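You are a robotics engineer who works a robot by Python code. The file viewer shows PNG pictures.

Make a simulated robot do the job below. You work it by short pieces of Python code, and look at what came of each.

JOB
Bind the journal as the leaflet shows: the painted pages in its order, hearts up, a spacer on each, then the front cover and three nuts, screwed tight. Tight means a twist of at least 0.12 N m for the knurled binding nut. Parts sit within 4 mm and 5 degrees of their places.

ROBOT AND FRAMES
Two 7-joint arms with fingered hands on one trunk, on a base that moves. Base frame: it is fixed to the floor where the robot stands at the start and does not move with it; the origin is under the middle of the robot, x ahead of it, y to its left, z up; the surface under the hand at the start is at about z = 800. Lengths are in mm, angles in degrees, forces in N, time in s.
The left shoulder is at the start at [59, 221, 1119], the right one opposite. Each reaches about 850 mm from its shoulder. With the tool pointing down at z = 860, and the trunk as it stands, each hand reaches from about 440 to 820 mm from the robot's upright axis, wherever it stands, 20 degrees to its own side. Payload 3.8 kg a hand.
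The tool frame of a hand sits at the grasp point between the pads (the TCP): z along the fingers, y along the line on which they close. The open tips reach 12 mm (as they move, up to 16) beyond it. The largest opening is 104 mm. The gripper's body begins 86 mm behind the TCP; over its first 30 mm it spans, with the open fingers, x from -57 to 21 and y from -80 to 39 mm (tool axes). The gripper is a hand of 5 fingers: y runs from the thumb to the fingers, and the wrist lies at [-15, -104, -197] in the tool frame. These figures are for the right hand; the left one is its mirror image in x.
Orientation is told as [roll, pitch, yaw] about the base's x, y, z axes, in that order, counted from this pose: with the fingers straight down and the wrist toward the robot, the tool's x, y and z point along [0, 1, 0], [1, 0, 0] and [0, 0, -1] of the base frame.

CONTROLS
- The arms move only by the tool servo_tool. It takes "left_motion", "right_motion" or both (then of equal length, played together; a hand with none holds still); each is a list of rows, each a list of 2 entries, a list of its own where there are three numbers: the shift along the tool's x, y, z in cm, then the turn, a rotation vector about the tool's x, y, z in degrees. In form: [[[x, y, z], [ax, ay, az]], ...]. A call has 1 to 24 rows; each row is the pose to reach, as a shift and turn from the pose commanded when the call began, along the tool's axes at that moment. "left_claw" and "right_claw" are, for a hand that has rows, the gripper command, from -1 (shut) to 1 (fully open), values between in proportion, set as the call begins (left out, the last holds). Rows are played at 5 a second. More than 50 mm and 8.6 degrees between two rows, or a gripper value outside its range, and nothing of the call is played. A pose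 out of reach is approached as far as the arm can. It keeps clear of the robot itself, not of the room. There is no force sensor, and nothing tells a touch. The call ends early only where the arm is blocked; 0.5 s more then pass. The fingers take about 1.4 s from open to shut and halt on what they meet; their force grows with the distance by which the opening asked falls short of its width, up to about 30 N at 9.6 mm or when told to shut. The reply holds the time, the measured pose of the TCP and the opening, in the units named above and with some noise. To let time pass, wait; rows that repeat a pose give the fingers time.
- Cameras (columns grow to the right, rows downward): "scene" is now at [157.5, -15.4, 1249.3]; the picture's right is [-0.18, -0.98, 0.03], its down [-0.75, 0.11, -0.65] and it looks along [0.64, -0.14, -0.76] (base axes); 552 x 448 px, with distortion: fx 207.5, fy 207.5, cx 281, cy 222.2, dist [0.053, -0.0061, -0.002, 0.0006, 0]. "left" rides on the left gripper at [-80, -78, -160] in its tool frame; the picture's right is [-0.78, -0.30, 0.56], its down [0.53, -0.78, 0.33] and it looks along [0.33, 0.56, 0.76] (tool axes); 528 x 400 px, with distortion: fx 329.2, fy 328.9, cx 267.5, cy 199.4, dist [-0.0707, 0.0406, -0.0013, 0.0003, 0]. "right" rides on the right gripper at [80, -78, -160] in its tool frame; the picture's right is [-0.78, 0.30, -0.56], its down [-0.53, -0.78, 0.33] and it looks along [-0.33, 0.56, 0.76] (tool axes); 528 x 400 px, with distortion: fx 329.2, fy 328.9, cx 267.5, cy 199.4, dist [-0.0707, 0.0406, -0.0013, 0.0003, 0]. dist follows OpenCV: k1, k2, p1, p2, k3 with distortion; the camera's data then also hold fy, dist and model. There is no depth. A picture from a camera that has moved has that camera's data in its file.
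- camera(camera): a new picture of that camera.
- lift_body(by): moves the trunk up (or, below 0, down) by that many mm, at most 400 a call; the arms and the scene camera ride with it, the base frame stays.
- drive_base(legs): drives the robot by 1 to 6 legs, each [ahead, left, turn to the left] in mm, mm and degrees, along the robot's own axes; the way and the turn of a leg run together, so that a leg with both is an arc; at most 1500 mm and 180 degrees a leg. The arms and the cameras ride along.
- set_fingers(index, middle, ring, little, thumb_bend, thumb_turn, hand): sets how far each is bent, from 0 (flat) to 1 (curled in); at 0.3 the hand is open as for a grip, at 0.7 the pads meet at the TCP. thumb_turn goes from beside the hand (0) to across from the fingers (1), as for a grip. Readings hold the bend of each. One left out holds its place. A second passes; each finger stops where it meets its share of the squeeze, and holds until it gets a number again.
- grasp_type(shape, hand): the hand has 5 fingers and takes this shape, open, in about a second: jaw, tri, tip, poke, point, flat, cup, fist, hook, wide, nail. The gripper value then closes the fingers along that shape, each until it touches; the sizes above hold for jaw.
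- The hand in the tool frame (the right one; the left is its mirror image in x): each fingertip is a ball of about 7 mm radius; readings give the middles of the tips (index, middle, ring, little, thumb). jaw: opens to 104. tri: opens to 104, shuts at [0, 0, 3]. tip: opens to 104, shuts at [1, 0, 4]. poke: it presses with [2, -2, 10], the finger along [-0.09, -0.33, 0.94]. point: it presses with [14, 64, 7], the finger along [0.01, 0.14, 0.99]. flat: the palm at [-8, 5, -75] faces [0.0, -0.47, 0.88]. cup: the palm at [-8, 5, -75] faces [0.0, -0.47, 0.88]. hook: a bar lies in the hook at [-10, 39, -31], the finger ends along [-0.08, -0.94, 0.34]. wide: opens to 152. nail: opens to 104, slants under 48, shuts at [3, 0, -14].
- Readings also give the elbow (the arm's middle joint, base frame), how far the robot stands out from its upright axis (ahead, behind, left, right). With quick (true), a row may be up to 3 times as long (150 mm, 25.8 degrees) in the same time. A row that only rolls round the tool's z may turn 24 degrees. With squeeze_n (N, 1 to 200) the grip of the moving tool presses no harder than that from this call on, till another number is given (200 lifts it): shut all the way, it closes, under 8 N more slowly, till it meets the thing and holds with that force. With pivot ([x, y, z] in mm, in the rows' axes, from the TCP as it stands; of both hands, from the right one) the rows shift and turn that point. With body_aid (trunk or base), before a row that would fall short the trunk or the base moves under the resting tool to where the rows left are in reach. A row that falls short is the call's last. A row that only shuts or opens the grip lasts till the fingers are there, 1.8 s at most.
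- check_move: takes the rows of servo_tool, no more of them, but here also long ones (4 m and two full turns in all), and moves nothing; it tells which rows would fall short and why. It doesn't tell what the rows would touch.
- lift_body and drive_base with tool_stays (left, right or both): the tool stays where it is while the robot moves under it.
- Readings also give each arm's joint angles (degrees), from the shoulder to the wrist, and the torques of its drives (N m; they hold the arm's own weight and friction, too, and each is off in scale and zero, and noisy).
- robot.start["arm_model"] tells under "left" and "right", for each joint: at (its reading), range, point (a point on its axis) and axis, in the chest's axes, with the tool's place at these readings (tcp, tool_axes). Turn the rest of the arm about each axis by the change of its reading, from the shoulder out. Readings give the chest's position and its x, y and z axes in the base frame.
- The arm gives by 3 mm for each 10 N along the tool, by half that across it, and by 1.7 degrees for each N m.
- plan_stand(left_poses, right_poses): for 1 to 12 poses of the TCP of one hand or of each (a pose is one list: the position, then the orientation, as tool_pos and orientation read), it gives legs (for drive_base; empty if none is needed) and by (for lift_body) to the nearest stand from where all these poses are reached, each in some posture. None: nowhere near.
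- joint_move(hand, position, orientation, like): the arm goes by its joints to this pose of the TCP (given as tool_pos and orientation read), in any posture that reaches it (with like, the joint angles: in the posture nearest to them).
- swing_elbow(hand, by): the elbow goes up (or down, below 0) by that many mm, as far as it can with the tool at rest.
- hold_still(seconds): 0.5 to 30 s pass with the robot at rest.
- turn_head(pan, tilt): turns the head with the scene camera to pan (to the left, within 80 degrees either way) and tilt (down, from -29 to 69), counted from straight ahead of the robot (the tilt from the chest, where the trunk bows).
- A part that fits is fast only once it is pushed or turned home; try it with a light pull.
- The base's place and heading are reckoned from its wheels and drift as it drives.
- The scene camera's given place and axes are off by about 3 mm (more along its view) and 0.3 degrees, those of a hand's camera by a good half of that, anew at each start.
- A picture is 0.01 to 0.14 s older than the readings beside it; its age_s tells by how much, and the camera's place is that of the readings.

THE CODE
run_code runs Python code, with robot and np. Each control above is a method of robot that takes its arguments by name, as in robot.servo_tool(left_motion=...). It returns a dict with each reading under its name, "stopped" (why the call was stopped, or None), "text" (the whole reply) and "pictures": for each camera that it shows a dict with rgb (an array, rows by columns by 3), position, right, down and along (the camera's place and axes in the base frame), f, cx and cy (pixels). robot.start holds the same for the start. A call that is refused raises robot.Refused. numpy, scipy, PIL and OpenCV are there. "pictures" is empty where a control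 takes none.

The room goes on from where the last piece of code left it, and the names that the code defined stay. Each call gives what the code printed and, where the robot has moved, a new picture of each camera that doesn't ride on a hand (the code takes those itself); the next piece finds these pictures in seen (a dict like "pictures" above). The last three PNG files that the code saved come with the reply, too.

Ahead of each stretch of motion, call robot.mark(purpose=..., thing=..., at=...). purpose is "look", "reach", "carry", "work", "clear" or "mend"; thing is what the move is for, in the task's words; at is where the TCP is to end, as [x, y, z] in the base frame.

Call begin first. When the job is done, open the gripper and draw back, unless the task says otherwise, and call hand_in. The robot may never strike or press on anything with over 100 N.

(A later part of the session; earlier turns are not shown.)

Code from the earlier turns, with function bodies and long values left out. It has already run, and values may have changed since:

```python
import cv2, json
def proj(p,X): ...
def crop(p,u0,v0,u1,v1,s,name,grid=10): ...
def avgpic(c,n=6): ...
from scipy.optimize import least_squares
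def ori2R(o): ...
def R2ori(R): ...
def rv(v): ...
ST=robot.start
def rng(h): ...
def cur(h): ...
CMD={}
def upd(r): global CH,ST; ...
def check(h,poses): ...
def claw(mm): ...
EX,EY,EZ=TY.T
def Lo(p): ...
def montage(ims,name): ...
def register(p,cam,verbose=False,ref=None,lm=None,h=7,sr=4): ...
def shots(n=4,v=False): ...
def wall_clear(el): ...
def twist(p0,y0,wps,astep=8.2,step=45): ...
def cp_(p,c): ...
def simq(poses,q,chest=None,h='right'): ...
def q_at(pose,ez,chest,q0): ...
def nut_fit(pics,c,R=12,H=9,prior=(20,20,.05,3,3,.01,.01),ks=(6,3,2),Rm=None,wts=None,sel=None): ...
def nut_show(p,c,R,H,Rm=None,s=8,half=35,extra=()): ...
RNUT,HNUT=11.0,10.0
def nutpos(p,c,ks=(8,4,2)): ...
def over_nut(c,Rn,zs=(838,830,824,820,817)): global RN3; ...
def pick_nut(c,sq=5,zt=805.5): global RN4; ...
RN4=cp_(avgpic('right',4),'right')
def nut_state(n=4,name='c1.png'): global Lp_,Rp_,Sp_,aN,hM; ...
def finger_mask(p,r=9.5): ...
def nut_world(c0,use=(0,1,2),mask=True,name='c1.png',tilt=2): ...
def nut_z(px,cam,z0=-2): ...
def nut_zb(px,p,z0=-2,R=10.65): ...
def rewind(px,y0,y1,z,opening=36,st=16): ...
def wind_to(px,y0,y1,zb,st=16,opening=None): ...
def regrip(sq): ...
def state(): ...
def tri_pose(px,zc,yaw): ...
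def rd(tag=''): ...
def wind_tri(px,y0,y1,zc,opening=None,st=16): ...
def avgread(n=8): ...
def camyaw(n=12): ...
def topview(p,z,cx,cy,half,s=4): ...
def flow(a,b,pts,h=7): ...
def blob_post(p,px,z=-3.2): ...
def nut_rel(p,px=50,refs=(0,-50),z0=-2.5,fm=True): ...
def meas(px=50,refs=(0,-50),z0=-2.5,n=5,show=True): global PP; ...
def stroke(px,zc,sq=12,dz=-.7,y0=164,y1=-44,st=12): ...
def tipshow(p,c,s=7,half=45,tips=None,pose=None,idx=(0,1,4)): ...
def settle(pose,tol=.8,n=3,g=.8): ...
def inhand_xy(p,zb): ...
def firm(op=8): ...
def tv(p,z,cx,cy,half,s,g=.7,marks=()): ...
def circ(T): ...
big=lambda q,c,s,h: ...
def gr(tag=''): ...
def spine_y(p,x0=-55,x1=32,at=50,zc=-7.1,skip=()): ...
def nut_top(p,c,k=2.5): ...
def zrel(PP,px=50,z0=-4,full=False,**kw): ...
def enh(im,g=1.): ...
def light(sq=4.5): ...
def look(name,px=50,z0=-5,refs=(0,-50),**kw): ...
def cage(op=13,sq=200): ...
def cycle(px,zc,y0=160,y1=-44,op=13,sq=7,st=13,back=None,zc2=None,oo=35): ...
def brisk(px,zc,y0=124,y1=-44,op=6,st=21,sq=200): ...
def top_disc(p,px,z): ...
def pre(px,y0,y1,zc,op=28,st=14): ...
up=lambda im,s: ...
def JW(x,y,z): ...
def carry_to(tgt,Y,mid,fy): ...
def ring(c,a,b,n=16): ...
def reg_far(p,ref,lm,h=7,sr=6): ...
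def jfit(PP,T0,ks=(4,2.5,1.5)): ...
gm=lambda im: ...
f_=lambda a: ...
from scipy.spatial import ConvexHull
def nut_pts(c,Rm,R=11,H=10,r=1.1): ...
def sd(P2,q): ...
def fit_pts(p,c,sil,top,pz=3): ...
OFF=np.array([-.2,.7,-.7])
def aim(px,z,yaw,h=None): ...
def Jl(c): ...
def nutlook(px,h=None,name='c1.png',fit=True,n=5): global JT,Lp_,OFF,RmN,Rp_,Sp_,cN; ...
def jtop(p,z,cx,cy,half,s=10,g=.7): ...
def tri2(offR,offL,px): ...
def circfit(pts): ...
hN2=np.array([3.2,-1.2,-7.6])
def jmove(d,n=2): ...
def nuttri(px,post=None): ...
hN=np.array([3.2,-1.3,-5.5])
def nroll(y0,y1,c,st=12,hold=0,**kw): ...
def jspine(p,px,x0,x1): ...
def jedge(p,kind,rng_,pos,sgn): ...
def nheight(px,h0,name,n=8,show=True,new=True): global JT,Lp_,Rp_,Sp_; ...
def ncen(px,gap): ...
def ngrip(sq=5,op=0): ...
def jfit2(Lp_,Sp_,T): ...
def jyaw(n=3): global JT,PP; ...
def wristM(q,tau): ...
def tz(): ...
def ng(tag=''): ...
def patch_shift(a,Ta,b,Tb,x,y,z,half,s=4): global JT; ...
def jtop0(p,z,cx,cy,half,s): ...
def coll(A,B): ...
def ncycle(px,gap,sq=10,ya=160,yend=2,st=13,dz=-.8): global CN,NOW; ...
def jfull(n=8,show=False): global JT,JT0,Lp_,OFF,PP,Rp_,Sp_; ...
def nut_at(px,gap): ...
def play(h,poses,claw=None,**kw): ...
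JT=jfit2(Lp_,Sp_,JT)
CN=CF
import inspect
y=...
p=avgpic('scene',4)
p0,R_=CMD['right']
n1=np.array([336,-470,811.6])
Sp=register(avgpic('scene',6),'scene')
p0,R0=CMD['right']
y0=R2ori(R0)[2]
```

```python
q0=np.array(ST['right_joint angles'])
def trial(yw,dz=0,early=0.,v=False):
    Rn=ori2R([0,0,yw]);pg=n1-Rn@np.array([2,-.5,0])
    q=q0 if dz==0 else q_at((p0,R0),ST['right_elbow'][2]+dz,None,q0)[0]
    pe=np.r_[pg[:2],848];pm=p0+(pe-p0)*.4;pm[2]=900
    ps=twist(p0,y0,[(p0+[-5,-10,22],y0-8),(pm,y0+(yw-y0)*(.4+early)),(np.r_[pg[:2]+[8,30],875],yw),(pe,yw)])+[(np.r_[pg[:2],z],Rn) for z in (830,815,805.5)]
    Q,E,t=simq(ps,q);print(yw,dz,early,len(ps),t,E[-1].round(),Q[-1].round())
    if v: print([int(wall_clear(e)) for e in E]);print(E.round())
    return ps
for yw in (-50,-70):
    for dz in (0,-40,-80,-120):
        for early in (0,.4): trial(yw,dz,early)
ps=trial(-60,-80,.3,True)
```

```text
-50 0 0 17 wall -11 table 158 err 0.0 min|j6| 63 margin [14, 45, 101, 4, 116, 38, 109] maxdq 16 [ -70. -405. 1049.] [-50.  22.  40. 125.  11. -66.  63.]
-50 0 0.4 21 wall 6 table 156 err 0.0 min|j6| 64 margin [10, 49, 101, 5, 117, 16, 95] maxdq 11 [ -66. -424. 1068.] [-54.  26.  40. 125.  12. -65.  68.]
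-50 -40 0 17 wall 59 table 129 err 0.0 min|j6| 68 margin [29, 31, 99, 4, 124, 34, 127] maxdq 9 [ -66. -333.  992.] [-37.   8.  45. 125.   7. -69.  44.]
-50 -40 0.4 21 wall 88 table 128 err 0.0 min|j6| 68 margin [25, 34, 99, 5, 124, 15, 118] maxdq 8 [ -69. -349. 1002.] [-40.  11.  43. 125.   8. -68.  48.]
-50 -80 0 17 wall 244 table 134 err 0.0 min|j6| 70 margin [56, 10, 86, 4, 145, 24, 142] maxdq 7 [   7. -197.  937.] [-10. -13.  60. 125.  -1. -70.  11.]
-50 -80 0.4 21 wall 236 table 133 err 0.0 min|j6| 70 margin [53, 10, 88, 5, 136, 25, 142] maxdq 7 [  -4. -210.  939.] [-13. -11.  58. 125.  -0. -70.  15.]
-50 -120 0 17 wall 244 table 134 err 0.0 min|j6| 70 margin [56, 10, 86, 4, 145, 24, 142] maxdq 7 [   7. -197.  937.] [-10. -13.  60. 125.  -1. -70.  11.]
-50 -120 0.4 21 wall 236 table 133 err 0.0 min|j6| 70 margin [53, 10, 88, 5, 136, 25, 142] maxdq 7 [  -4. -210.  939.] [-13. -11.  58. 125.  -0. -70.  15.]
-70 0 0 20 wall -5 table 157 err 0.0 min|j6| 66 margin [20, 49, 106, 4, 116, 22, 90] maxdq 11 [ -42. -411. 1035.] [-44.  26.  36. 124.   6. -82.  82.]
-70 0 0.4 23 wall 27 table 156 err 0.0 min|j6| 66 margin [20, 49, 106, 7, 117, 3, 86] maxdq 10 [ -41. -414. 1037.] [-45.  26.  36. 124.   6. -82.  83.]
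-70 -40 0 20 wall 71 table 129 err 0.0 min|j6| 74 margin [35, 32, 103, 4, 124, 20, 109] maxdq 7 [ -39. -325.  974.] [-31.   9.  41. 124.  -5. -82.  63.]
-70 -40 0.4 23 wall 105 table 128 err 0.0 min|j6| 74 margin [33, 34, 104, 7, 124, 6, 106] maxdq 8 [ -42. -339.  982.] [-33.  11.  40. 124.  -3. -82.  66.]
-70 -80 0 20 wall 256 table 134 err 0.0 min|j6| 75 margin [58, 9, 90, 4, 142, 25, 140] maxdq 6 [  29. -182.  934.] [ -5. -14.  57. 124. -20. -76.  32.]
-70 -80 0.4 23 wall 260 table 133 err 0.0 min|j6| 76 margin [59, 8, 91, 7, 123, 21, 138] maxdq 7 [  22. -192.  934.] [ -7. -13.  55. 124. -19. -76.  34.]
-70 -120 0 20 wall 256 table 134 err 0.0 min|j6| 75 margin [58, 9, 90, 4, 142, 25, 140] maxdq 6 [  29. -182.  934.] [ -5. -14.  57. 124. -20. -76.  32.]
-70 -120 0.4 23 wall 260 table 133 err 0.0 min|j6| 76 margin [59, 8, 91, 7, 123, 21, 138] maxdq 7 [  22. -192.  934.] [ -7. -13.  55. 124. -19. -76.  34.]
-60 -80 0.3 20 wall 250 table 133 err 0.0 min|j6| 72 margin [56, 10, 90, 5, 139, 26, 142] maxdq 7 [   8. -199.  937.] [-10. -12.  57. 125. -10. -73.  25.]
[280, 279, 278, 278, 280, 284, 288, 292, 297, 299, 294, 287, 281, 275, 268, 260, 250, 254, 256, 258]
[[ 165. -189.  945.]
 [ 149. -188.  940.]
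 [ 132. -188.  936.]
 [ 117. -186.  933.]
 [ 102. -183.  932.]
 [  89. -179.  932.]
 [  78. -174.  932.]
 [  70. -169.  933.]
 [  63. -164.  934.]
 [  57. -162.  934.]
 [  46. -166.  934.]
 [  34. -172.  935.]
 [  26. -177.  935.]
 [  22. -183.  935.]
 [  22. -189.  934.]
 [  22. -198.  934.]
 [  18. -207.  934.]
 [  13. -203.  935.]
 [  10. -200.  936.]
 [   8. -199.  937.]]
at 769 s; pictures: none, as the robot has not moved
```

```python
yw=-60;Rn=ori2R([0,0,yw]);pg=n1-Rn@np.array([2,-.5,0])
robot.mark(purpose='reach',thing='third knurled binding nut',at=[float(pg[0]),float(pg[1]),806.])
upd(robot.swing_elbow(hand='right',by=-50));print(ST['right_elbow'],cur('right')[0]-p0,ST['right_joint angles'])
q0=np.array(ST['right_joint angles']);ps=trial(yw,0,.25,True)[:-3]
Q,E,t=simq(ps,q0);assert min(wall_clear(e) for e in E)>60
print(check('right',ps))
k=len(ps)*2//3
play('right',ps[:k],claw=claw(33),squeeze_n=200);print(ST['right_elbow'],E[k-1].round(),wall_clear(np.array(ST['right_elbow'])))
Q,E,t=simq(ps[k:],ST['right_joint angles']);print(t);assert min(wall_clear(e) for e in E)>50
play('right',ps[k:]);print(ST['right_elbow'],E[-1].round(),wall_clear(np.array(ST['right_elbow'])),cur('right')[0],ST['right_joint angles'])
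RN2=cp_(avgpic('right',5),'right');c=nutpos(RN2,n1);print(c.round(1))
montage([nut_show(RN2,c,RNUT,HNUT,s=6,half=60)],'c1.png')
```

```text
[213.5, -298.0, 978.2] [ 0.42 -0.74  0.89] [20.7, 27.0, -13.0, 101.1, 42.3, -75.0, -17.4]
-60 0 0.25 19 wall 117 table 124 err 0.0 min|j6| 75 margin [34, 30, 100, 5, 127, 20, 120] maxdq 8 [ -52. -320.  977.] [-32.   7.  43. 125.   0. -75.  52.]
[165, 155, 146, 139, 134, 132, 131, 132, 132, 126, 119, 117, 118, 120, 123, 123, 127, 131, 133]
[[ 204. -306.  975.]
 [ 189. -315.  971.]
 [ 172. -323.  967.]
 [ 155. -329.  963.]
 [ 139. -332.  960.]
 [ 124. -333.  958.]
 [ 110. -333.  955.]
 [  98. -331.  953.]
 [  86. -330.  952.]
 [  63. -335.  954.]
 [  35. -340.  958.]
 [  10. -340.  964.]
 [ -11. -338.  968.]
 [ -26. -334.  972.]
 [ -37. -331.  975.]
 [ -48. -330.  980.]
 [ -50. -325.  979.]
 [ -51. -322.  978.]
 [ -52. -320.  977.]]
every row is in reach
[64.4, -329.1, 952.1] [  63. -335.  954.] 132.23000000000002
wall 119 table 239 err 0.0 min|j6| 82 margin [34, 31, 100, 5, 161, 21, 121] maxdq 6
[-54.8, -355.3, 996.2] [ -47. -328.  979.] 97.08999999999997 [ 336.  -471.5  852.4] [-36.8, 13.0, 45.6, 130.7, 6.0, -82.2, 55.4]
nut n [48] res 0.175 R,H 11.0 10.11 tilt [-0. -0.]
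[ 333.3 -467.5  811.6]
at 774 s; pictures: scene, c1.png
```

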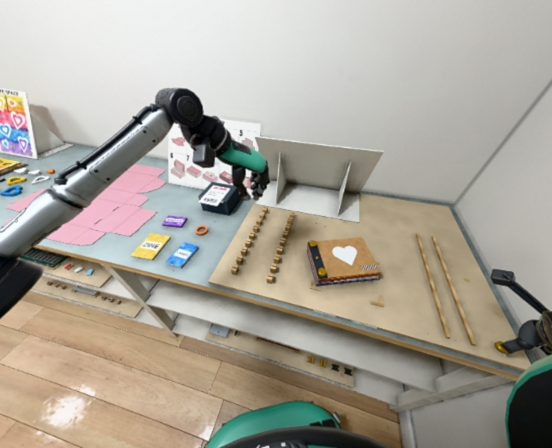

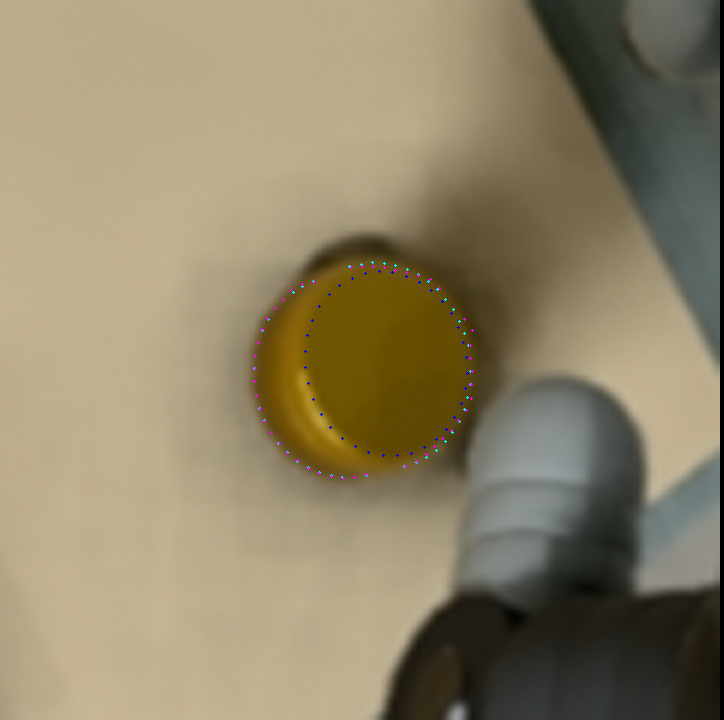

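```python
print(ST['right_orientation'],CMD['right'][0],rng('right'))
pg=c-Rn@np.array([2,-.5,0]);ps=[(np.r_[pg[:2],z],Rn) for z in (838,830,824,820,817,810,805.5)]
Q,E,t=simq(ps,ST['right_joint angles']);print(t,Q.round(),E.round(),check('right',ps))
assert min(wall_clear(e) for e in E)>50
c=over_nut(c,Rn);print(c,ST['right_elbow'],ST['right_joint angles'],cur('right')[0]-CMD['right'][0],ST['right_orientation'])
```

```text
[-0.3, -0.4, -59.8] [ 334.52 -471.43  848.  ] [[ -66.  170.]
 [ -23.  147.]
 [-147.  147.]
 [   2.  144.]
 [-164.  164.]
 [-115.  115.]
 [-172.  172.]]
wall 102 table 339 err 0.0 min|j6| 75 margin [29, 33, 103, 14, 159, 35, 114] maxdq 1 [[-37.  12.  44. 130.   5. -80.  56.]
 [-37.  11.  43. 129.   4. -79.  57.]
 [-37.  11.  43. 128.   3. -78.  57.]
 [-37.  11.  43. 128.   3. -77.  57.]
 [-37.  11.  42. 127.   3. -77.  57.]
 [-37.  11.  42. 126.   2. -76.  57.]
 [-37.  10.  41. 125.   2. -75.  58.]] [[ -58. -349.  996.]
 [ -59. -347.  995.]
 [ -59. -346.  994.]
 [ -59. -345.  994.]
 [ -59. -345.  994.]
 [ -60. -343.  993.]
 [ -60. -342.  992.]] every row is in reach
right t 775.5 pos [331.5, -467.4, 819.0] ori [-0.4, -0.4, -59.7] open 32.9 q [-38.4, 12.4, 41.7, 127.6, 3.2, -77.3, 58.8] elbow [-59.0, -354.4, 1002.8]
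nut n [26] res 0.155 R,H 10.99 10.05 tilt [-0.  0.]
in tool [ 1.78 -0.4   7.39] [1.3, 23.9, -13.3] [1.8, -23.0, -15.2]
[ 332.82 -466.23  811.6 ] [-59.0, -354.4, 1002.8] [-38.4, 12.4, 41.7, 127.6, 3.2, -77.3, 58.8] [-0.31  1.52  2.  ] [-0.4, -0.4, -59.7]
at 775 s; pictures: scene, c1.png
```

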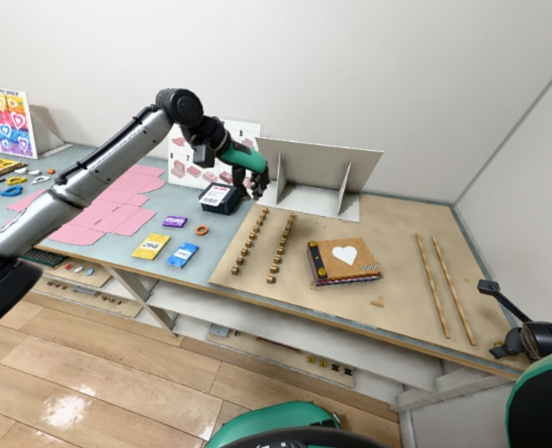

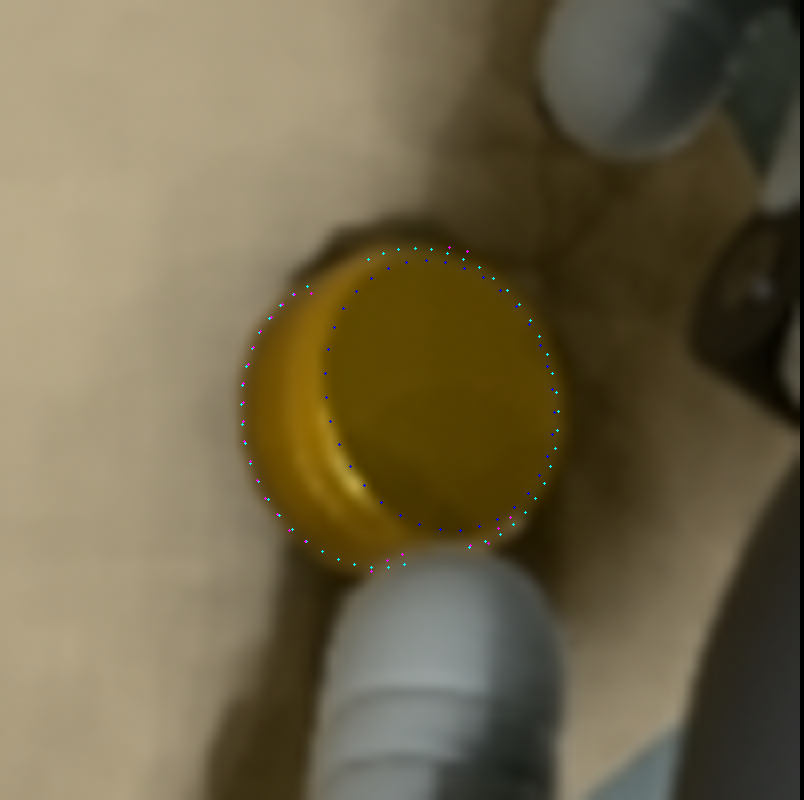

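```python
POSTXY=tuple(Lo(JW(0,0,2))[:2]);print(POSTXY)
ok=pick_nut(c);print(ok,ST['right_opening'])
if ok:
    RN4['_mask']=finger_mask(RN4,8);P,R_=cur('right')
    cN,R,H,RmN=nut_fit([RN4],P+R_@hN2,RNUT,HNUT,prior=(4,4,1,.2,.1,3,3),ks=(4,2.5,1.5));print('in tool',((cN-P)@R_).round(2))
    montage([nut_show(RN4,cN,RNUT,HNUT,Rm=RmN,s=8,half=50)],'c1.png')
```

```text
(np.float64(-0.3361820861305304), np.float64(18.018025852184365))
[ 331.9 -468.2  808.3] [ 331.58 -468.07  804.5 ]
open 15.7 [2.8, 15.0, -13.7] [1.7, -17.3, -15.3] [ 331.9 -467.9  808.7]
right t 778.6 pos [332.1, -467.9, 829.9] ori [-0.4, -0.4, -59.8] open 15.1 q [-38.3, 12.4, 42.8, 129.2, 3.9, -79.0, 58.0] elbow [-60.6, -354.9, 998.5]
[2.8, 15.0, -13.7] [2.0, -16.7, -13.5]
True 15.1
nut n [33] res 0.135 R,H 10.62 9.99 tilt [-1.9  3.3]
in tool [ 3.2  -2.06 -6.87]
at 779 s; pictures: scene, c2.png, c1.png
```

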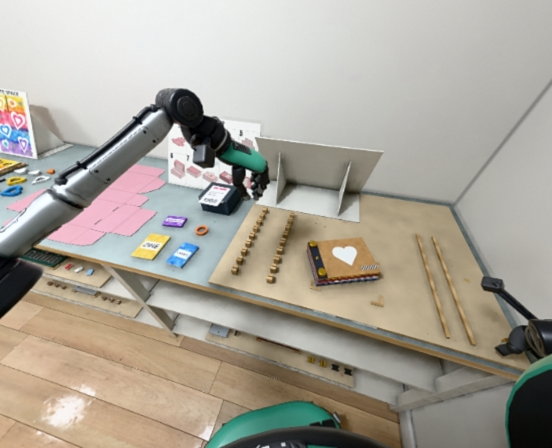

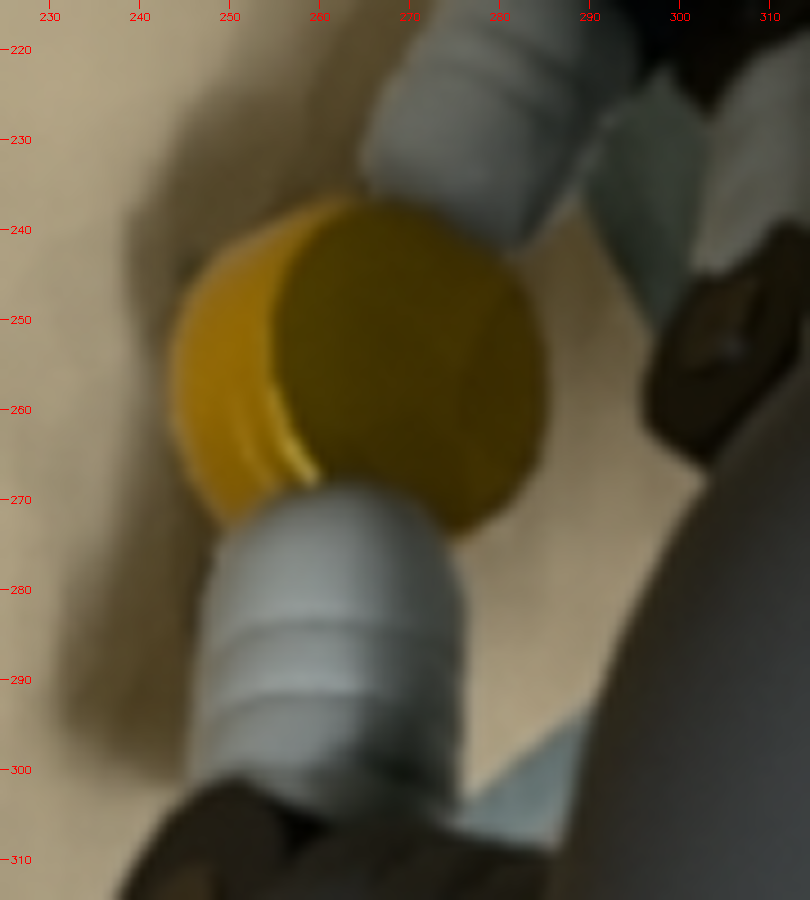

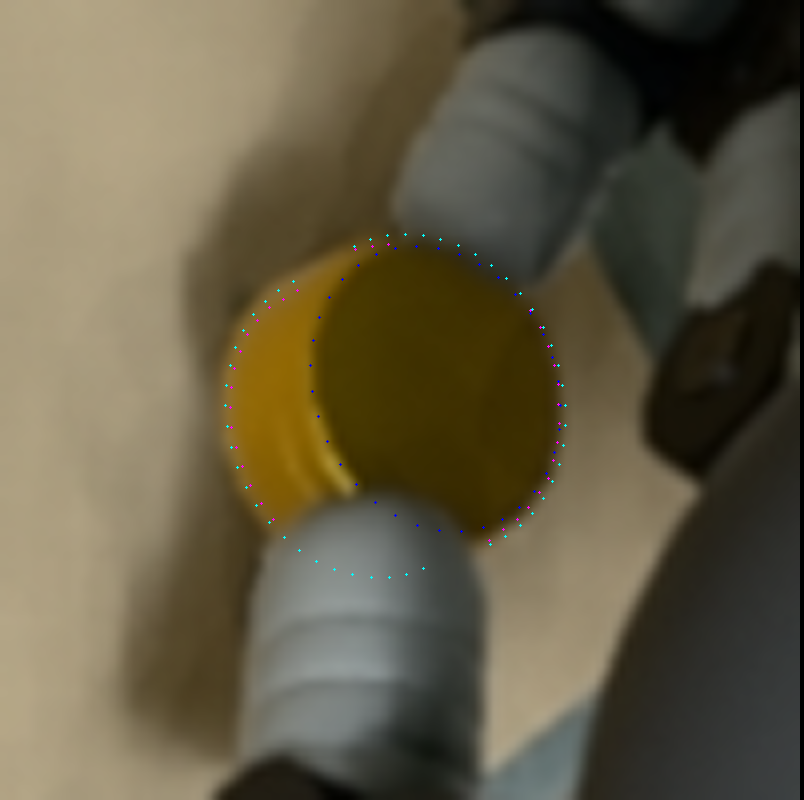

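```python
print(ST['right_fingertips'],ST['right_bend'])
hN2=np.array([3.2,-1.8,-6.8])
p0,R0=CMD['right'];y0=R2ori(R0)[2];Rt=ori2R([0,0,60])
tgt=JW(0,0,2)-OFF-Rt@hN2   # nut bottom at the post's tip
print(tgt,Lo(tgt),OFF)
ph=tgt+EZ*12
ps=twist(p0,y0,[(p0+[3,12,35],y0+2),(p0+(ph-p0)*.45+EZ*45,y0+35),(ph+[-6,-18,22],54),(ph,60)],step=40)
Q,E,t=simq(ps,ST['right_joint angles']);print(len(ps),t,E[-1].round(),[int(wall_clear(e)) for e in E]);print(check('right',ps))
print(np.array([np.r_[p,R2ori(R)[2]] for p,R in ps]).round())
# the turning range from there
for ya in (160,-44):
    ps2=[(ph+Rt@hN2-ori2R([0,0,y])@hN2,ori2R([0,0,y])) for y in np.linspace(60,ya,10)];print(ya,simq(ps2,Q[-1])[2])
```

```text
[[2.8, 15.0, -13.7], [-8.2, -3.6, -57.5], [-25.9, -5.8, -63.5], [-36.4, -6.3, -68.1], [2.0, -16.7, -13.5]] [0.73, 1.0, 1.0, 1.0, 0.5, 1.0]
[470.7  -38.22 866.04] [ 2.76 17.41  0.53] [ 0.63  0.82 -2.78]
17 wall 51 table 149 err 0.0 min|j6| 68 margin [28, 37, 103, 1, 112, 27, 116] maxdq 9 [ 207. -367. 1008.] [92, 87, 82, 77, 72, 68, 63, 58, 54, 52, 51, 51, 55, 61, 72, 86, 104]
every row is in reach
[[ 337. -451.  858.  -57.]
 [ 347. -420.  871.  -51.]
 [ 358. -384.  877.  -45.]
 [ 370. -349.  883.  -38.]
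 [ 382. -313.  889.  -32.]
 [ 393. -280.  895.  -25.]
 [ 401. -255.  897.  -18.]
 [ 408. -233.  897.  -10.]
 [ 415. -212.  897.   -2.]
 [ 422. -190.  898.    6.]
 [ 428. -169.  898.   13.]
 [ 435. -147.  898.   21.]
 [ 442. -126.  899.   29.]
 [ 449. -104.  899.   37.]
 [ 456.  -83.  900.   44.]
 [ 463.  -61.  897.   52.]
 [ 471.  -38.  878.   60.]]
160 wall 104 table 149 err 0.0 min|j6| 68 margin [82, 53, 103, 32, 79, 5, 63] maxdq 13
-44 wall 104 table 124 err 0.0 min|j6| 68 margin [77, 31, 121, 23, 112, 1, 97] maxdq 13
at 779 s; pictures: scene
```

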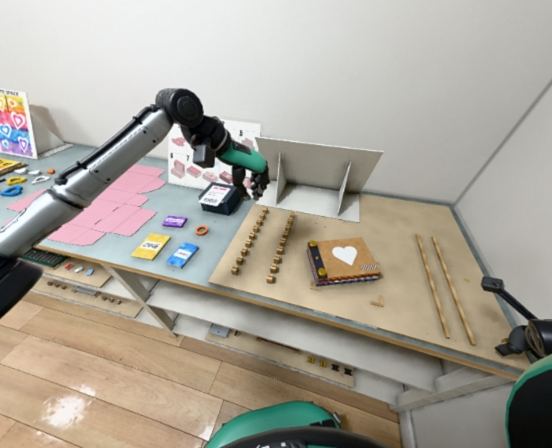

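```python
for ym,xm in ((-50,440),(-40,440),(-50,410),(-35,410),(-45,470)):
    ps=twist(p0,y0,[(p0+[14,12,14],y0+1),(np.array([xm,-270,880.]),ym),(ph+[-4,-18,16],52),(ph,60)],step=44)
    Q,E,t=simq(ps,ST['right_joint angles']);print(ym,xm,len(ps),t,E[-1].round(),[int(wall_clear(e)) for e in E])
```

```text
-50 440 19 wall 83 table 145 err 0.0 min|j6| 70 margin [32, 38, 108, 11, 113, 12, 107] maxdq 8 [ 202. -360. 1001.] [95, 96, 100, 107, 118, 121, 115, 108, 102, 96, 91, 87, 84, 83, 83, 86, 91, 99, 111]
-40 440 18 wall 77 table 146 err 0.0 min|j6| 70 margin [31, 38, 108, 10, 113, 18, 112] maxdq 8 [ 202. -361. 1002.] [94, 92, 92, 95, 102, 103, 98, 93, 88, 83, 80, 78, 77, 79, 82, 88, 98, 110]
-50 410 19 wall 80 table 145 err 0.0 min|j6| 70 margin [31, 38, 108, 8, 113, 12, 107] maxdq 8 [ 202. -360. 1001.] [96, 98, 102, 108, 117, 117, 110, 103, 97, 92, 88, 84, 81, 80, 81, 84, 90, 99, 111]
-35 410 17 wall 70 table 146 err 0.0 min|j6| 70 margin [30, 38, 108, 6, 113, 22, 114] maxdq 8 [ 203. -362. 1003.] [94, 92, 91, 91, 92, 90, 84, 79, 75, 72, 70, 70, 72, 77, 85, 96, 109]
-45 470 19 wall 83 table 145 err 0.0 min|j6| 70 margin [32, 38, 108, 13, 113, 15, 110] maxdq 8 [ 202. -360. 1001.] [94, 93, 94, 100, 109, 117, 114, 108, 102, 96, 92, 88, 85, 83, 84, 86, 91, 99, 111]
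at 779 s; pictures: none, as the robot has not moved
```

```python
robot.mark(purpose='carry',thing='third knurled binding nut to the middle post',at=[float(v) for v in tgt-EZ*2])
ps=twist(p0,y0,[(p0+[14,12,14],y0+1),(np.array([445,-270,882.]),-42),(ph+[-4,-18,16],52),(ph-EZ*4,60)],step=44)
Q,E,t=simq(ps,ST['right_joint angles']);print(t);assert min(wall_clear(e) for e in E)>65 and 'every' in check('right',ps)
print(np.array([np.r_[p,R2ori(R)[2]] for p,R in ps]).round())
play('right',ps);state();print(ST['right_elbow'])
jfull();nutlook(0)
```

```text
wall 79 table 145 err 0.0 min|j6| 69 margin [31, 38, 108, 11, 113, 17, 112] maxdq 9
[[ 355. -438.  846.  -57.]
 [ 375. -400.  855.  -54.]
 [ 396. -363.  863.  -50.]
 [ 416. -325.  871.  -47.]
 [ 435. -288.  878.  -43.]
 [ 446. -260.  882.  -37.]
 [ 448. -241.  884.  -29.]
 [ 450. -223.  885.  -21.]
 [ 452. -204.  886.  -13.]
 [ 454. -186.  887.   -5.]
 [ 455. -167.  888.    3.]
 [ 457. -149.  889.   11.]
 [ 459. -130.  890.   19.]
 [ 461. -112.  891.   27.]
 [ 463.  -93.  892.   36.]
 [ 465.  -75.  893.   44.]
 [ 467.  -57.  890.   52.]
 [ 471.  -38.  874.   60.]]
t 782.8 tool [ 4.5 17.2 10.6] cmd-meas [-1.7  0.2 -2.1] ori [0.0, 0.4, 60.2] open 15.0 tips [2.8, 15.0, -13.7] [2.0, -16.7, -13.5] tau [7.17, 6.34, 7.07, 5.51, 0.37, 0.63, 0.25] wall 113
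[200.3, -358.6, 1002.0]
   journal (array([-0.04, 17.69, -6.75]), array([ 0.04, -1.02, 22.61])) off [-2.   0.6 -0.2] n 52 mad 0.18;  n 76 mad 0.14;  n 64 mad 0.14; cam [
  n 52 mad 0.15;  n 75 mad 0.17;  n 63 mad 0.15; cam [-1.7 -0.5 -0.5 -0.   0.1  0. ]
(array([ 0.02, 17.6 , -6.93]), array([-0.03, -0.84, 22.59]))
off [-1.75  0.5  -0.4 ] nut by hand [-0.65  0.   15.35]
nut n [27, 28] res 0.29 R,H 10.8 10.01 tilt [-1.6 -2.2]
nut by fit [ 0.94 -1.19 12.2 ] in tool [ 1.21 -1.38 -3.68]
at 783 s; pictures: scene, c1.png
```

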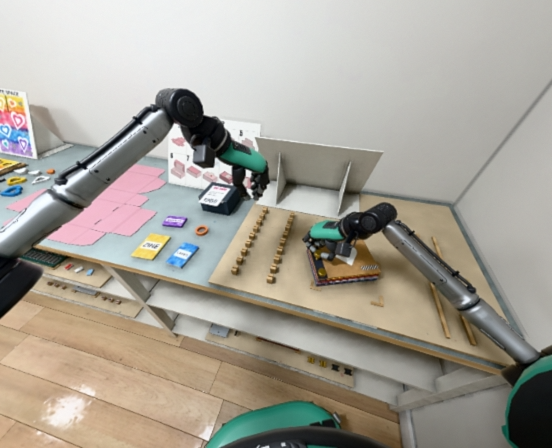

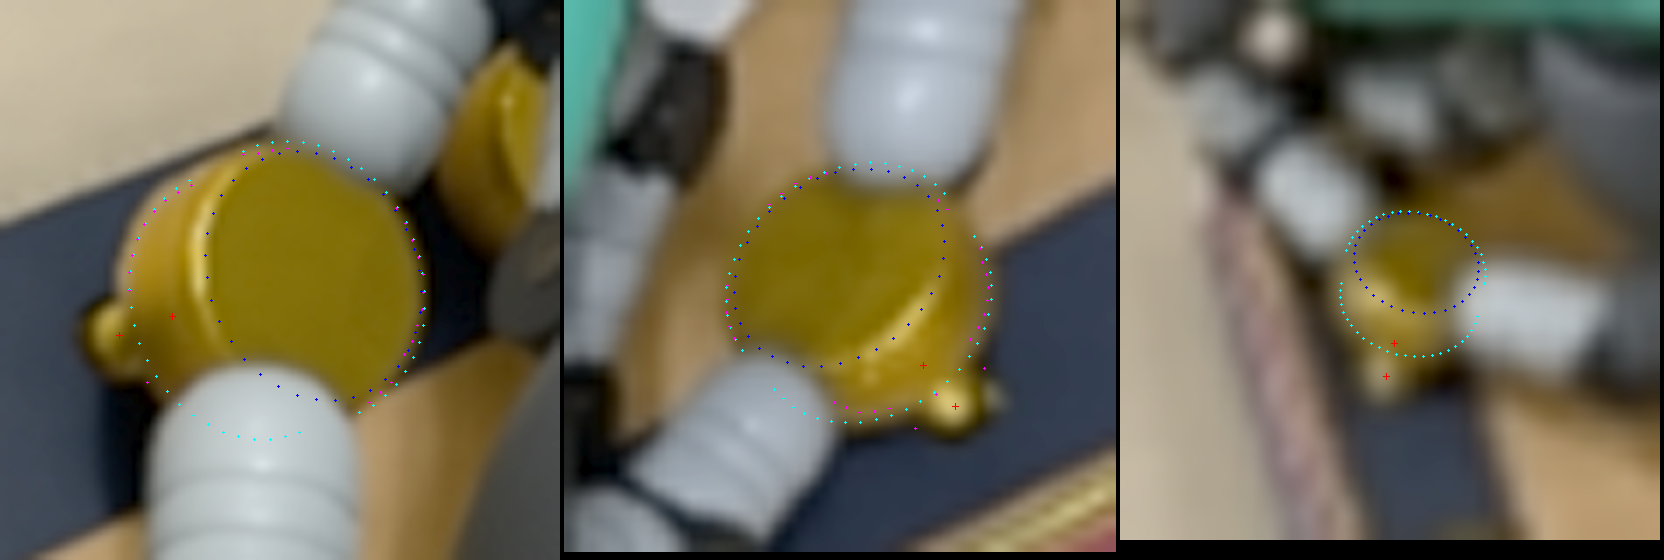

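```python
Rp_,Lp_,Sp_=shots(10)
crop(Rp_,225,220,305,300,12,'c1.png');u,v=proj(Lp_,cN+EZ*2).astype(int);print(u,v);crop(Lp_,u-25,v-25,u+25,v+25,19,'c2.png')
```

```text
388 112
at 783 s; pictures: c1.png, c2.png
```

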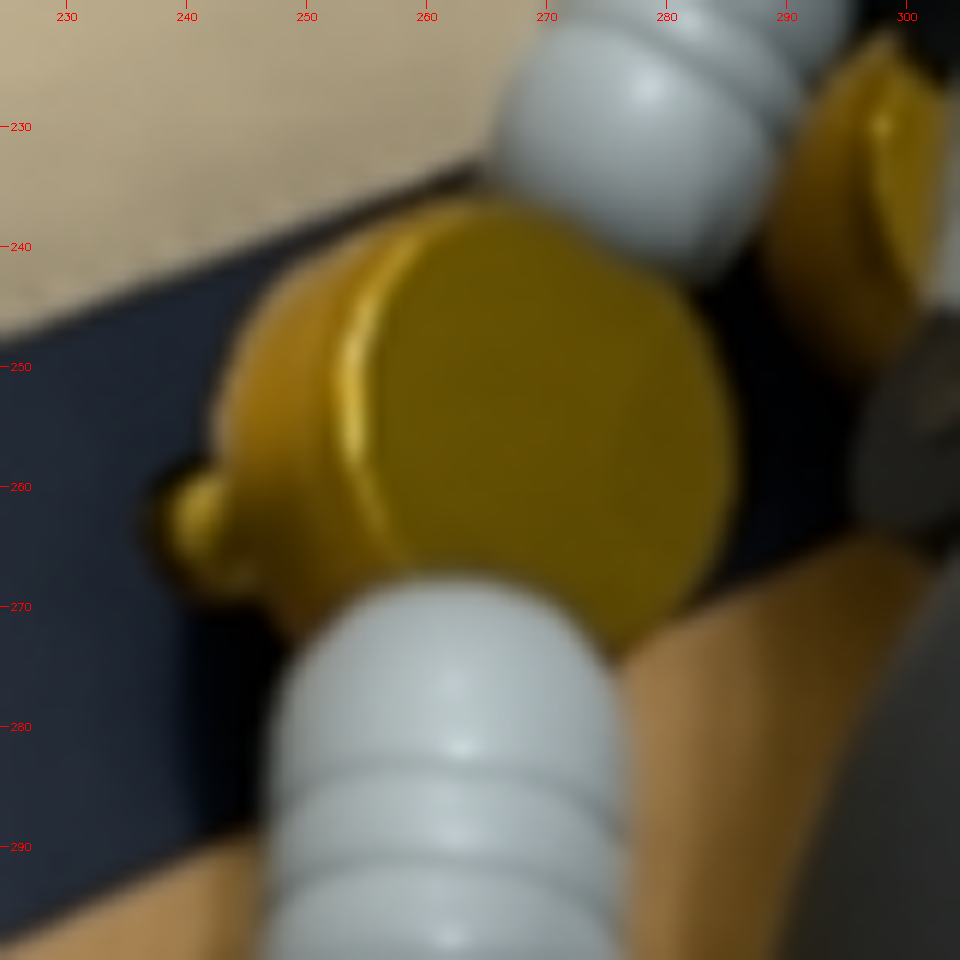

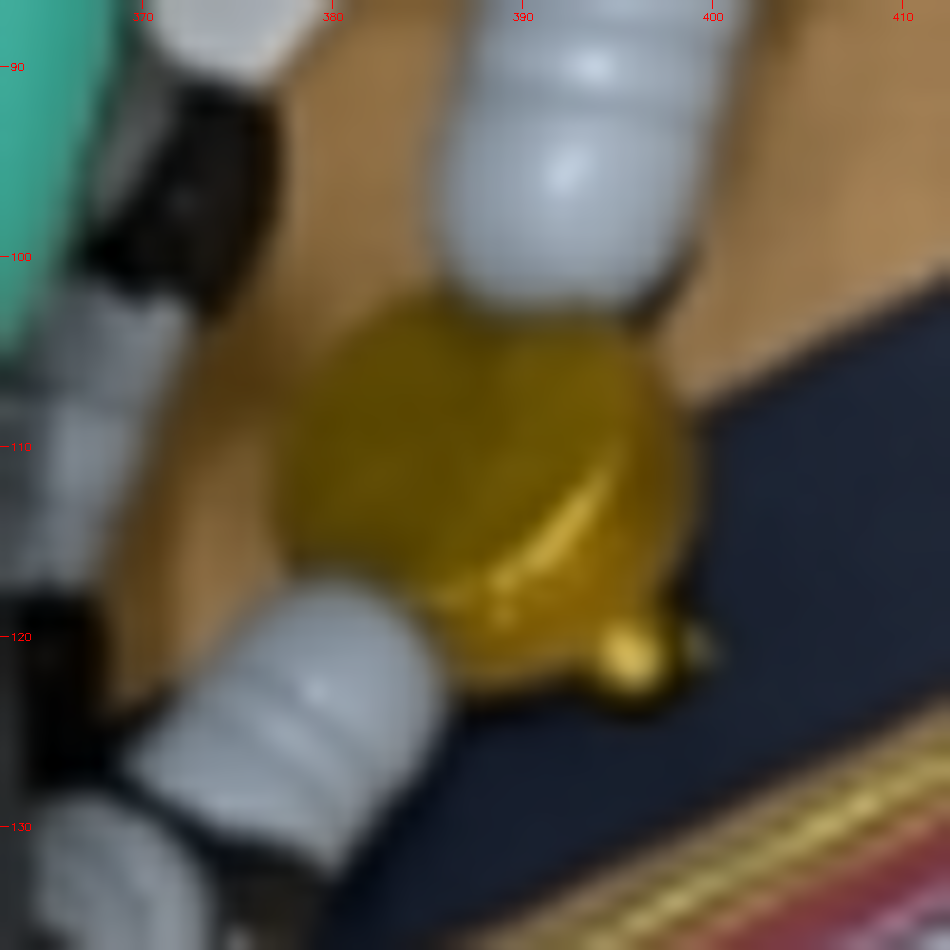

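```python
def man_nut(sets,c0,tilt=2.,R=11,H=10,ch=1.2):
    th=np.linspace(0,2*np.pi,181)[:-1]
    def sd(poly,pts):
        return np.array([cv2.pointPolygonTest(poly.astype(np.float32).reshape(-1,1,2),(float(a),float(b)),True) for a,b in pts])
    def f(x):
        Rm=rv([x[3],x[4],0]);r=[]
        for p,sil,top in sets:
            P_=np.concatenate([np.c_[rr*np.cos(th),rr*np.sin(th),th*0+z] for rr,z in((R+x[5],0),(R+x[5],H-ch),(R+x[5]-ch,H))])
            u=proj(p,c0+x[:3]+P_@Rm.T);r.append(sd(u[ConvexHull(u).vertices],sil)/.3)
            if len(top): r.append(sd(u[-180:],top)/.4)
        return np.concatenate(r+[x[3:5]/tilt,[x[5]/.3]])
    s=least_squares(f,np.zeros(6),diff_step=None,jac=lambda x:np.array([(f(x+d)-f(x-d))/.1 for d in np.eye(6)*.05]).T)
    print('rms',np.sqrt((s.fun**2).mean()).round(2),'tilt',s.x[3:5].round(1),'dR',s.x[5].round(2));return c0+s.x[:3],rv([s.x[3],s.x[4],0])
cv=lambda P_,u0,v0,s:np.array(P_,float)/s-.5+[u0,v0]
silR=cv([(213,420),(222,380),(240,335),(275,285),(330,250),(390,212),(450,197),(700,310),(728,380),(740,450),(733,510),(715,560),(685,610),(650,650)],225,220,12)
topR=cv([(420,245),(385,310),(371,380),(372,450),(390,520)],225,220,12)
silL=cv([(275,480),(285,410),(320,350),(375,300),(420,285),(280,540),(670,370),(692,430),(697,490),(685,550),(480,700),(540,690)],363,87,19)
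JT=jfit((Rp_,Lp_,Sp_),JT);P,R_=cur('right');OFF=np.array(Rp_['position'])-Rp_['_raw']['position']
cN,RmN=man_nut([(Rp_,silR,topR),(Lp_,silL,[])],P+OFF+R_@hN2)
print(Jl(cN).round(2),'in tool',((cN-P-OFF)@R_).round(2),OFF)
cR,_=man_nut([(Rp_,silR,topR)],P+OFF+R_@hN2);print('right only',Jl(cR).round(2),((cR-P-OFF)@R_).round(2))
def hole_show(p,px,s,half):
    im=nut_show(dict(p,_n=None),cN,11,10,Rm=RmN,s=s,half=half);u0,v0=(proj(p,cN+EZ*5)-half).astype(int);th=np.linspace(0,2*np.pi,25)[:-1]
    for r,z in((3.5,-7.1),(2.5,2)):
        for t in th:
            uv=proj(p,JW(px+r*np.cos(t),r*np.sin(t),z));cv2.circle(im,(int(round((uv[0]-u0+.5)*s)),int(round((uv[1]-v0+.5)*s))),1,(255,0,0),-1)
    return im
montage([gm(hole_show(Rp_,0,11,36)),gm(hole_show(Lp_,0,18,22))],'c1.png')
```

```text
n 52 mad 0.15;  n 76 mad 0.15;  n 63 mad 0.15; cam [-1.7 -0.5 -0.5 -0.   0.1  0. ]
(array([ 0.02, 17.6 , -6.95]), array([-0.02, -0.83, 22.59]))
rms 1.4 tilt [0.2 0.6] dR 0.37
[ 0.43 -0.71 12.41] in tool [ 1.92 -1.44 -3.9 ] [-1.73  0.5  -0.44]
rms 0.93 tilt [ 1.1 -0.2] dR -0.46
right only [-6.37 -0.28 21.97] [  6.93  -6.31 -13.33]
at 783 s; pictures: c1.png
```

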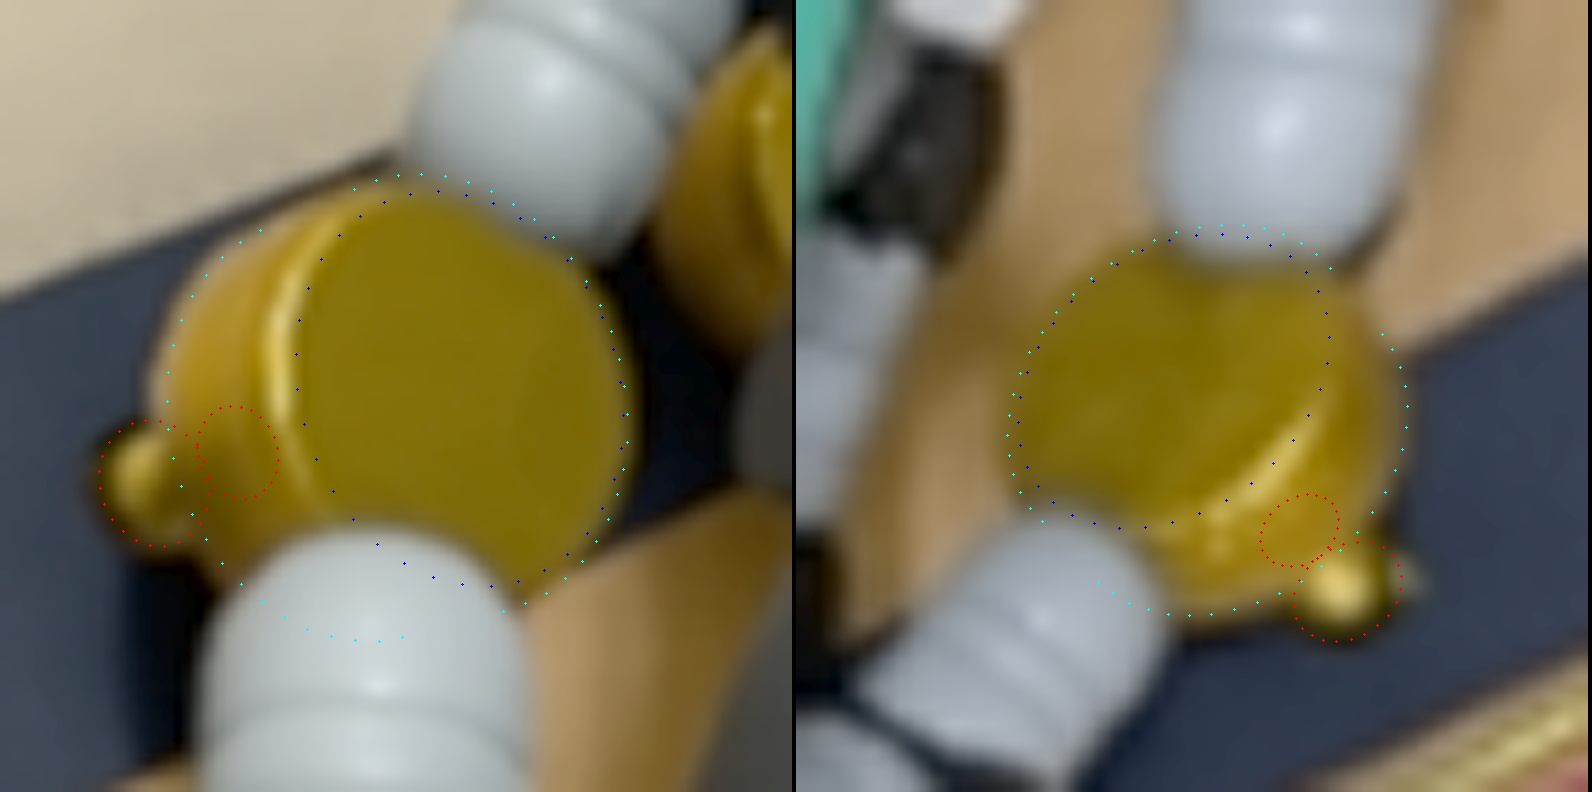

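```python
Pa=cur('right')[0];Ra=cur('right')[1];cA=cN.copy();hA=(cN-Pa)@Ra
p0,R_=CMD['right'];d=JT[1]@np.array([-.6,.7,-8.4])
play('right',[(p0+d*.6,R_),(p0+d,R_)]);state()
Pb,Rb=cur('right');print('nut by arm',Jl(Pb+Rb@hA).round(2))
Rp_,Lp_,Sp_=shots(10);JT=jfit((Rp_,Lp_,Sp_),JT)
cN=Pb+Rb@hA;u,v=proj(Lp_,cN+EZ*2).astype(int);print(u,v);crop(Lp_,u-25,v-25,u+25,v+25,19,'c2.png')
montage([gm(hole_show(Rp_,0,11,36)),gm(hole_show(Lp_,0,18,22))],'c1.png')
```

```text
t 783.6 tool [ 2.8 16.5  2.1] cmd-meas [-0.8  1.3 -2. ] ori [0.2, 0.0, 59.8] open 15.0 tips [2.8, 15.0, -13.7] [2.0, -16.7, -13.5] tau [7.04, 6.45, 6.8, 5.7, 0.34, 0.66, 0.15] wall 111
nut by arm [-1.46 -0.64  3.94]
  n 49 mad 0.14;  n 75 mad 0.14;  n 58 mad 0.16; cam [-0.5  0.1  0.8  0.   0.2 -0. ]
(array([ 0.1 , 17.42, -7.25]), array([-0.05, -0.99, 22.66]))
393 115
at 784 s; pictures: scene, c2.png, c1.png
```

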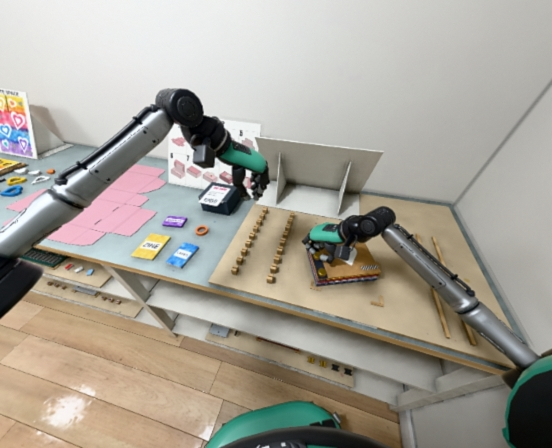

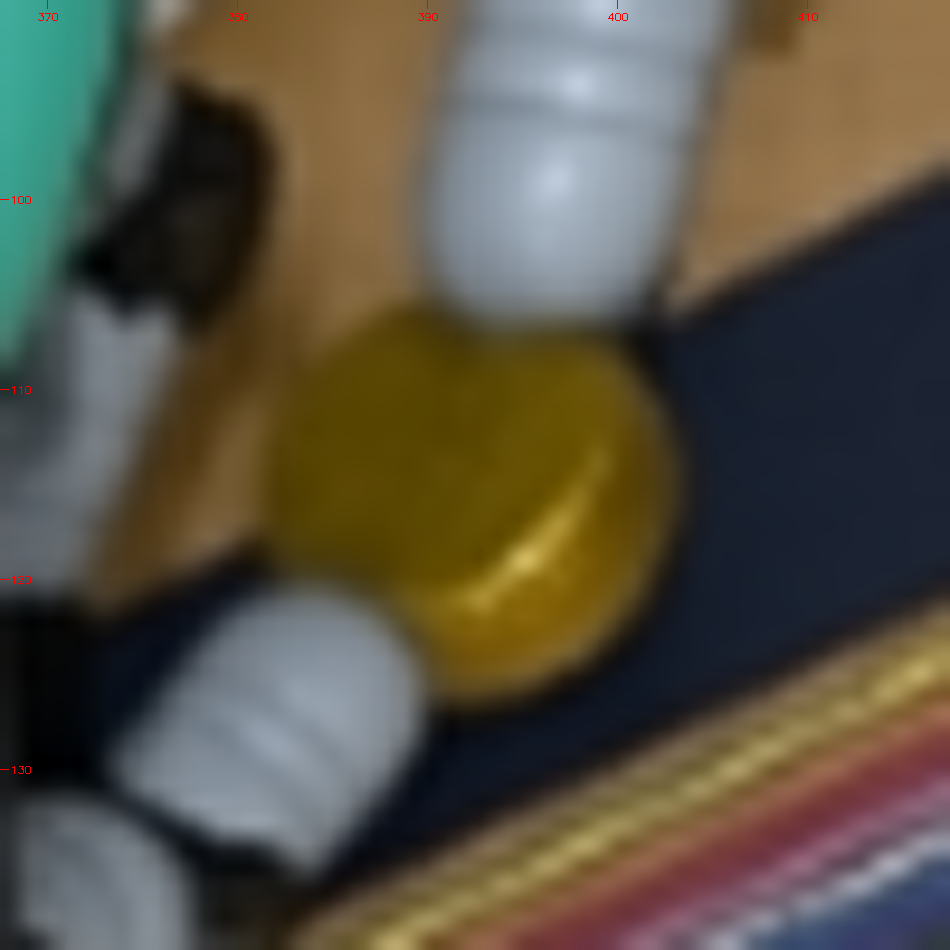

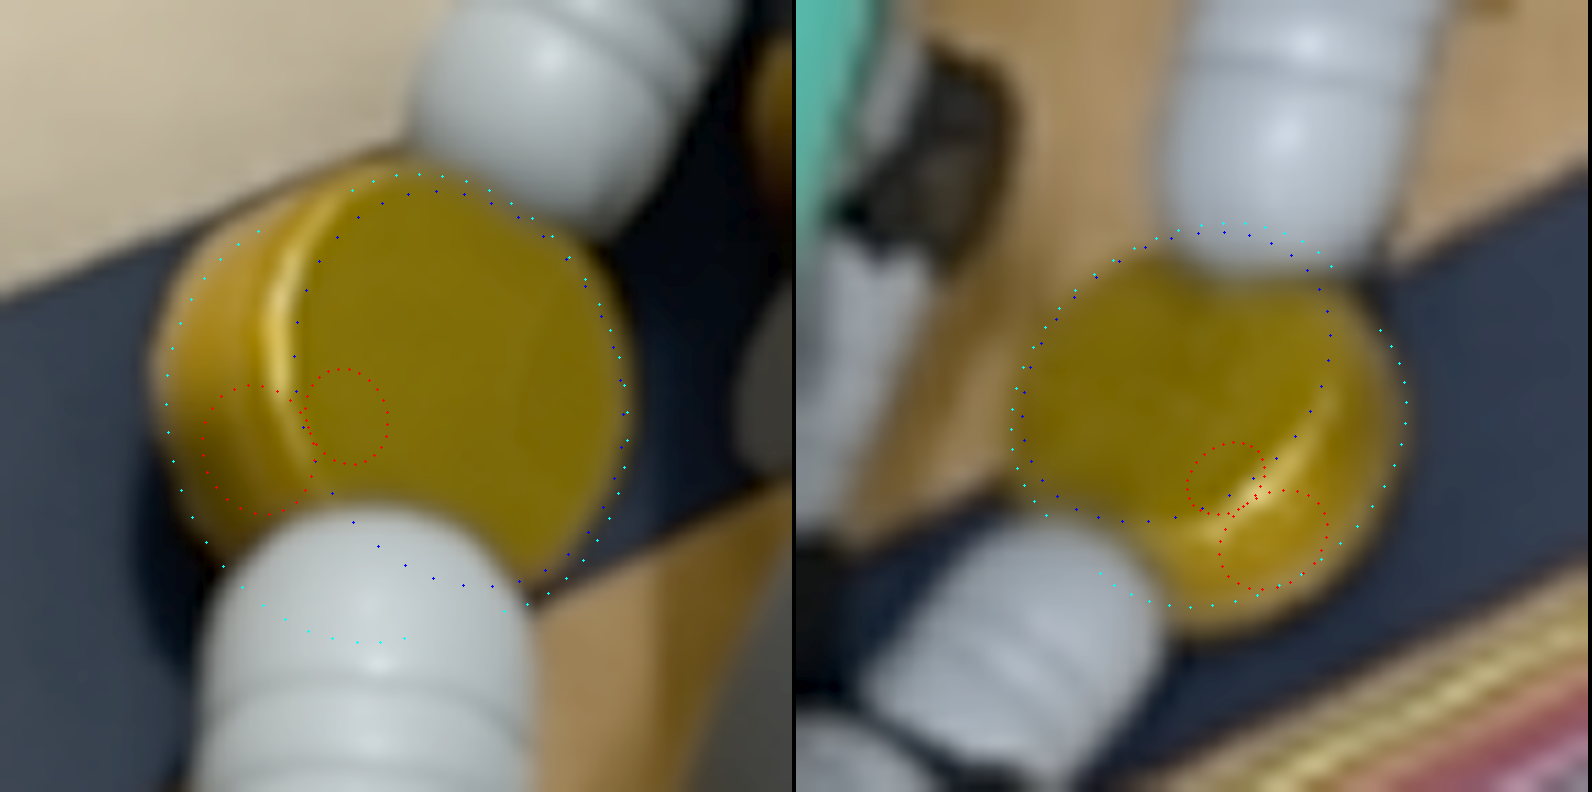

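```python
silL=cv([(265,490),(272,430),(300,370),(345,325),(400,300),(275,550),(640,365),(672,420),(684,480),(675,550),(640,620),(580,680),(500,708),(450,706)],368,90,19)
OFF=np.array(Rp_['position'])-Rp_['_raw']['position']
cN,RmN=man_nut([(Rp_,silR,topR),(Lp_,silL,[])],cN)
print(Jl(cN).round(2),'in tool',((cN-Pb-OFF)@Rb).round(2),OFF)
montage([gm(hole_show(Rp_,0,11,36)),gm(hole_show(Lp_,0,18,22))],'c1.png')
```

```text
rms 1.4 tilt [0.3 1.2] dR 0.4
[-1.05  0.61  4.26] in tool [ 4.1  -1.09 -4.4 ] [ 0.02  0.24 -0.92]
at 784 s; pictures: c1.png
```

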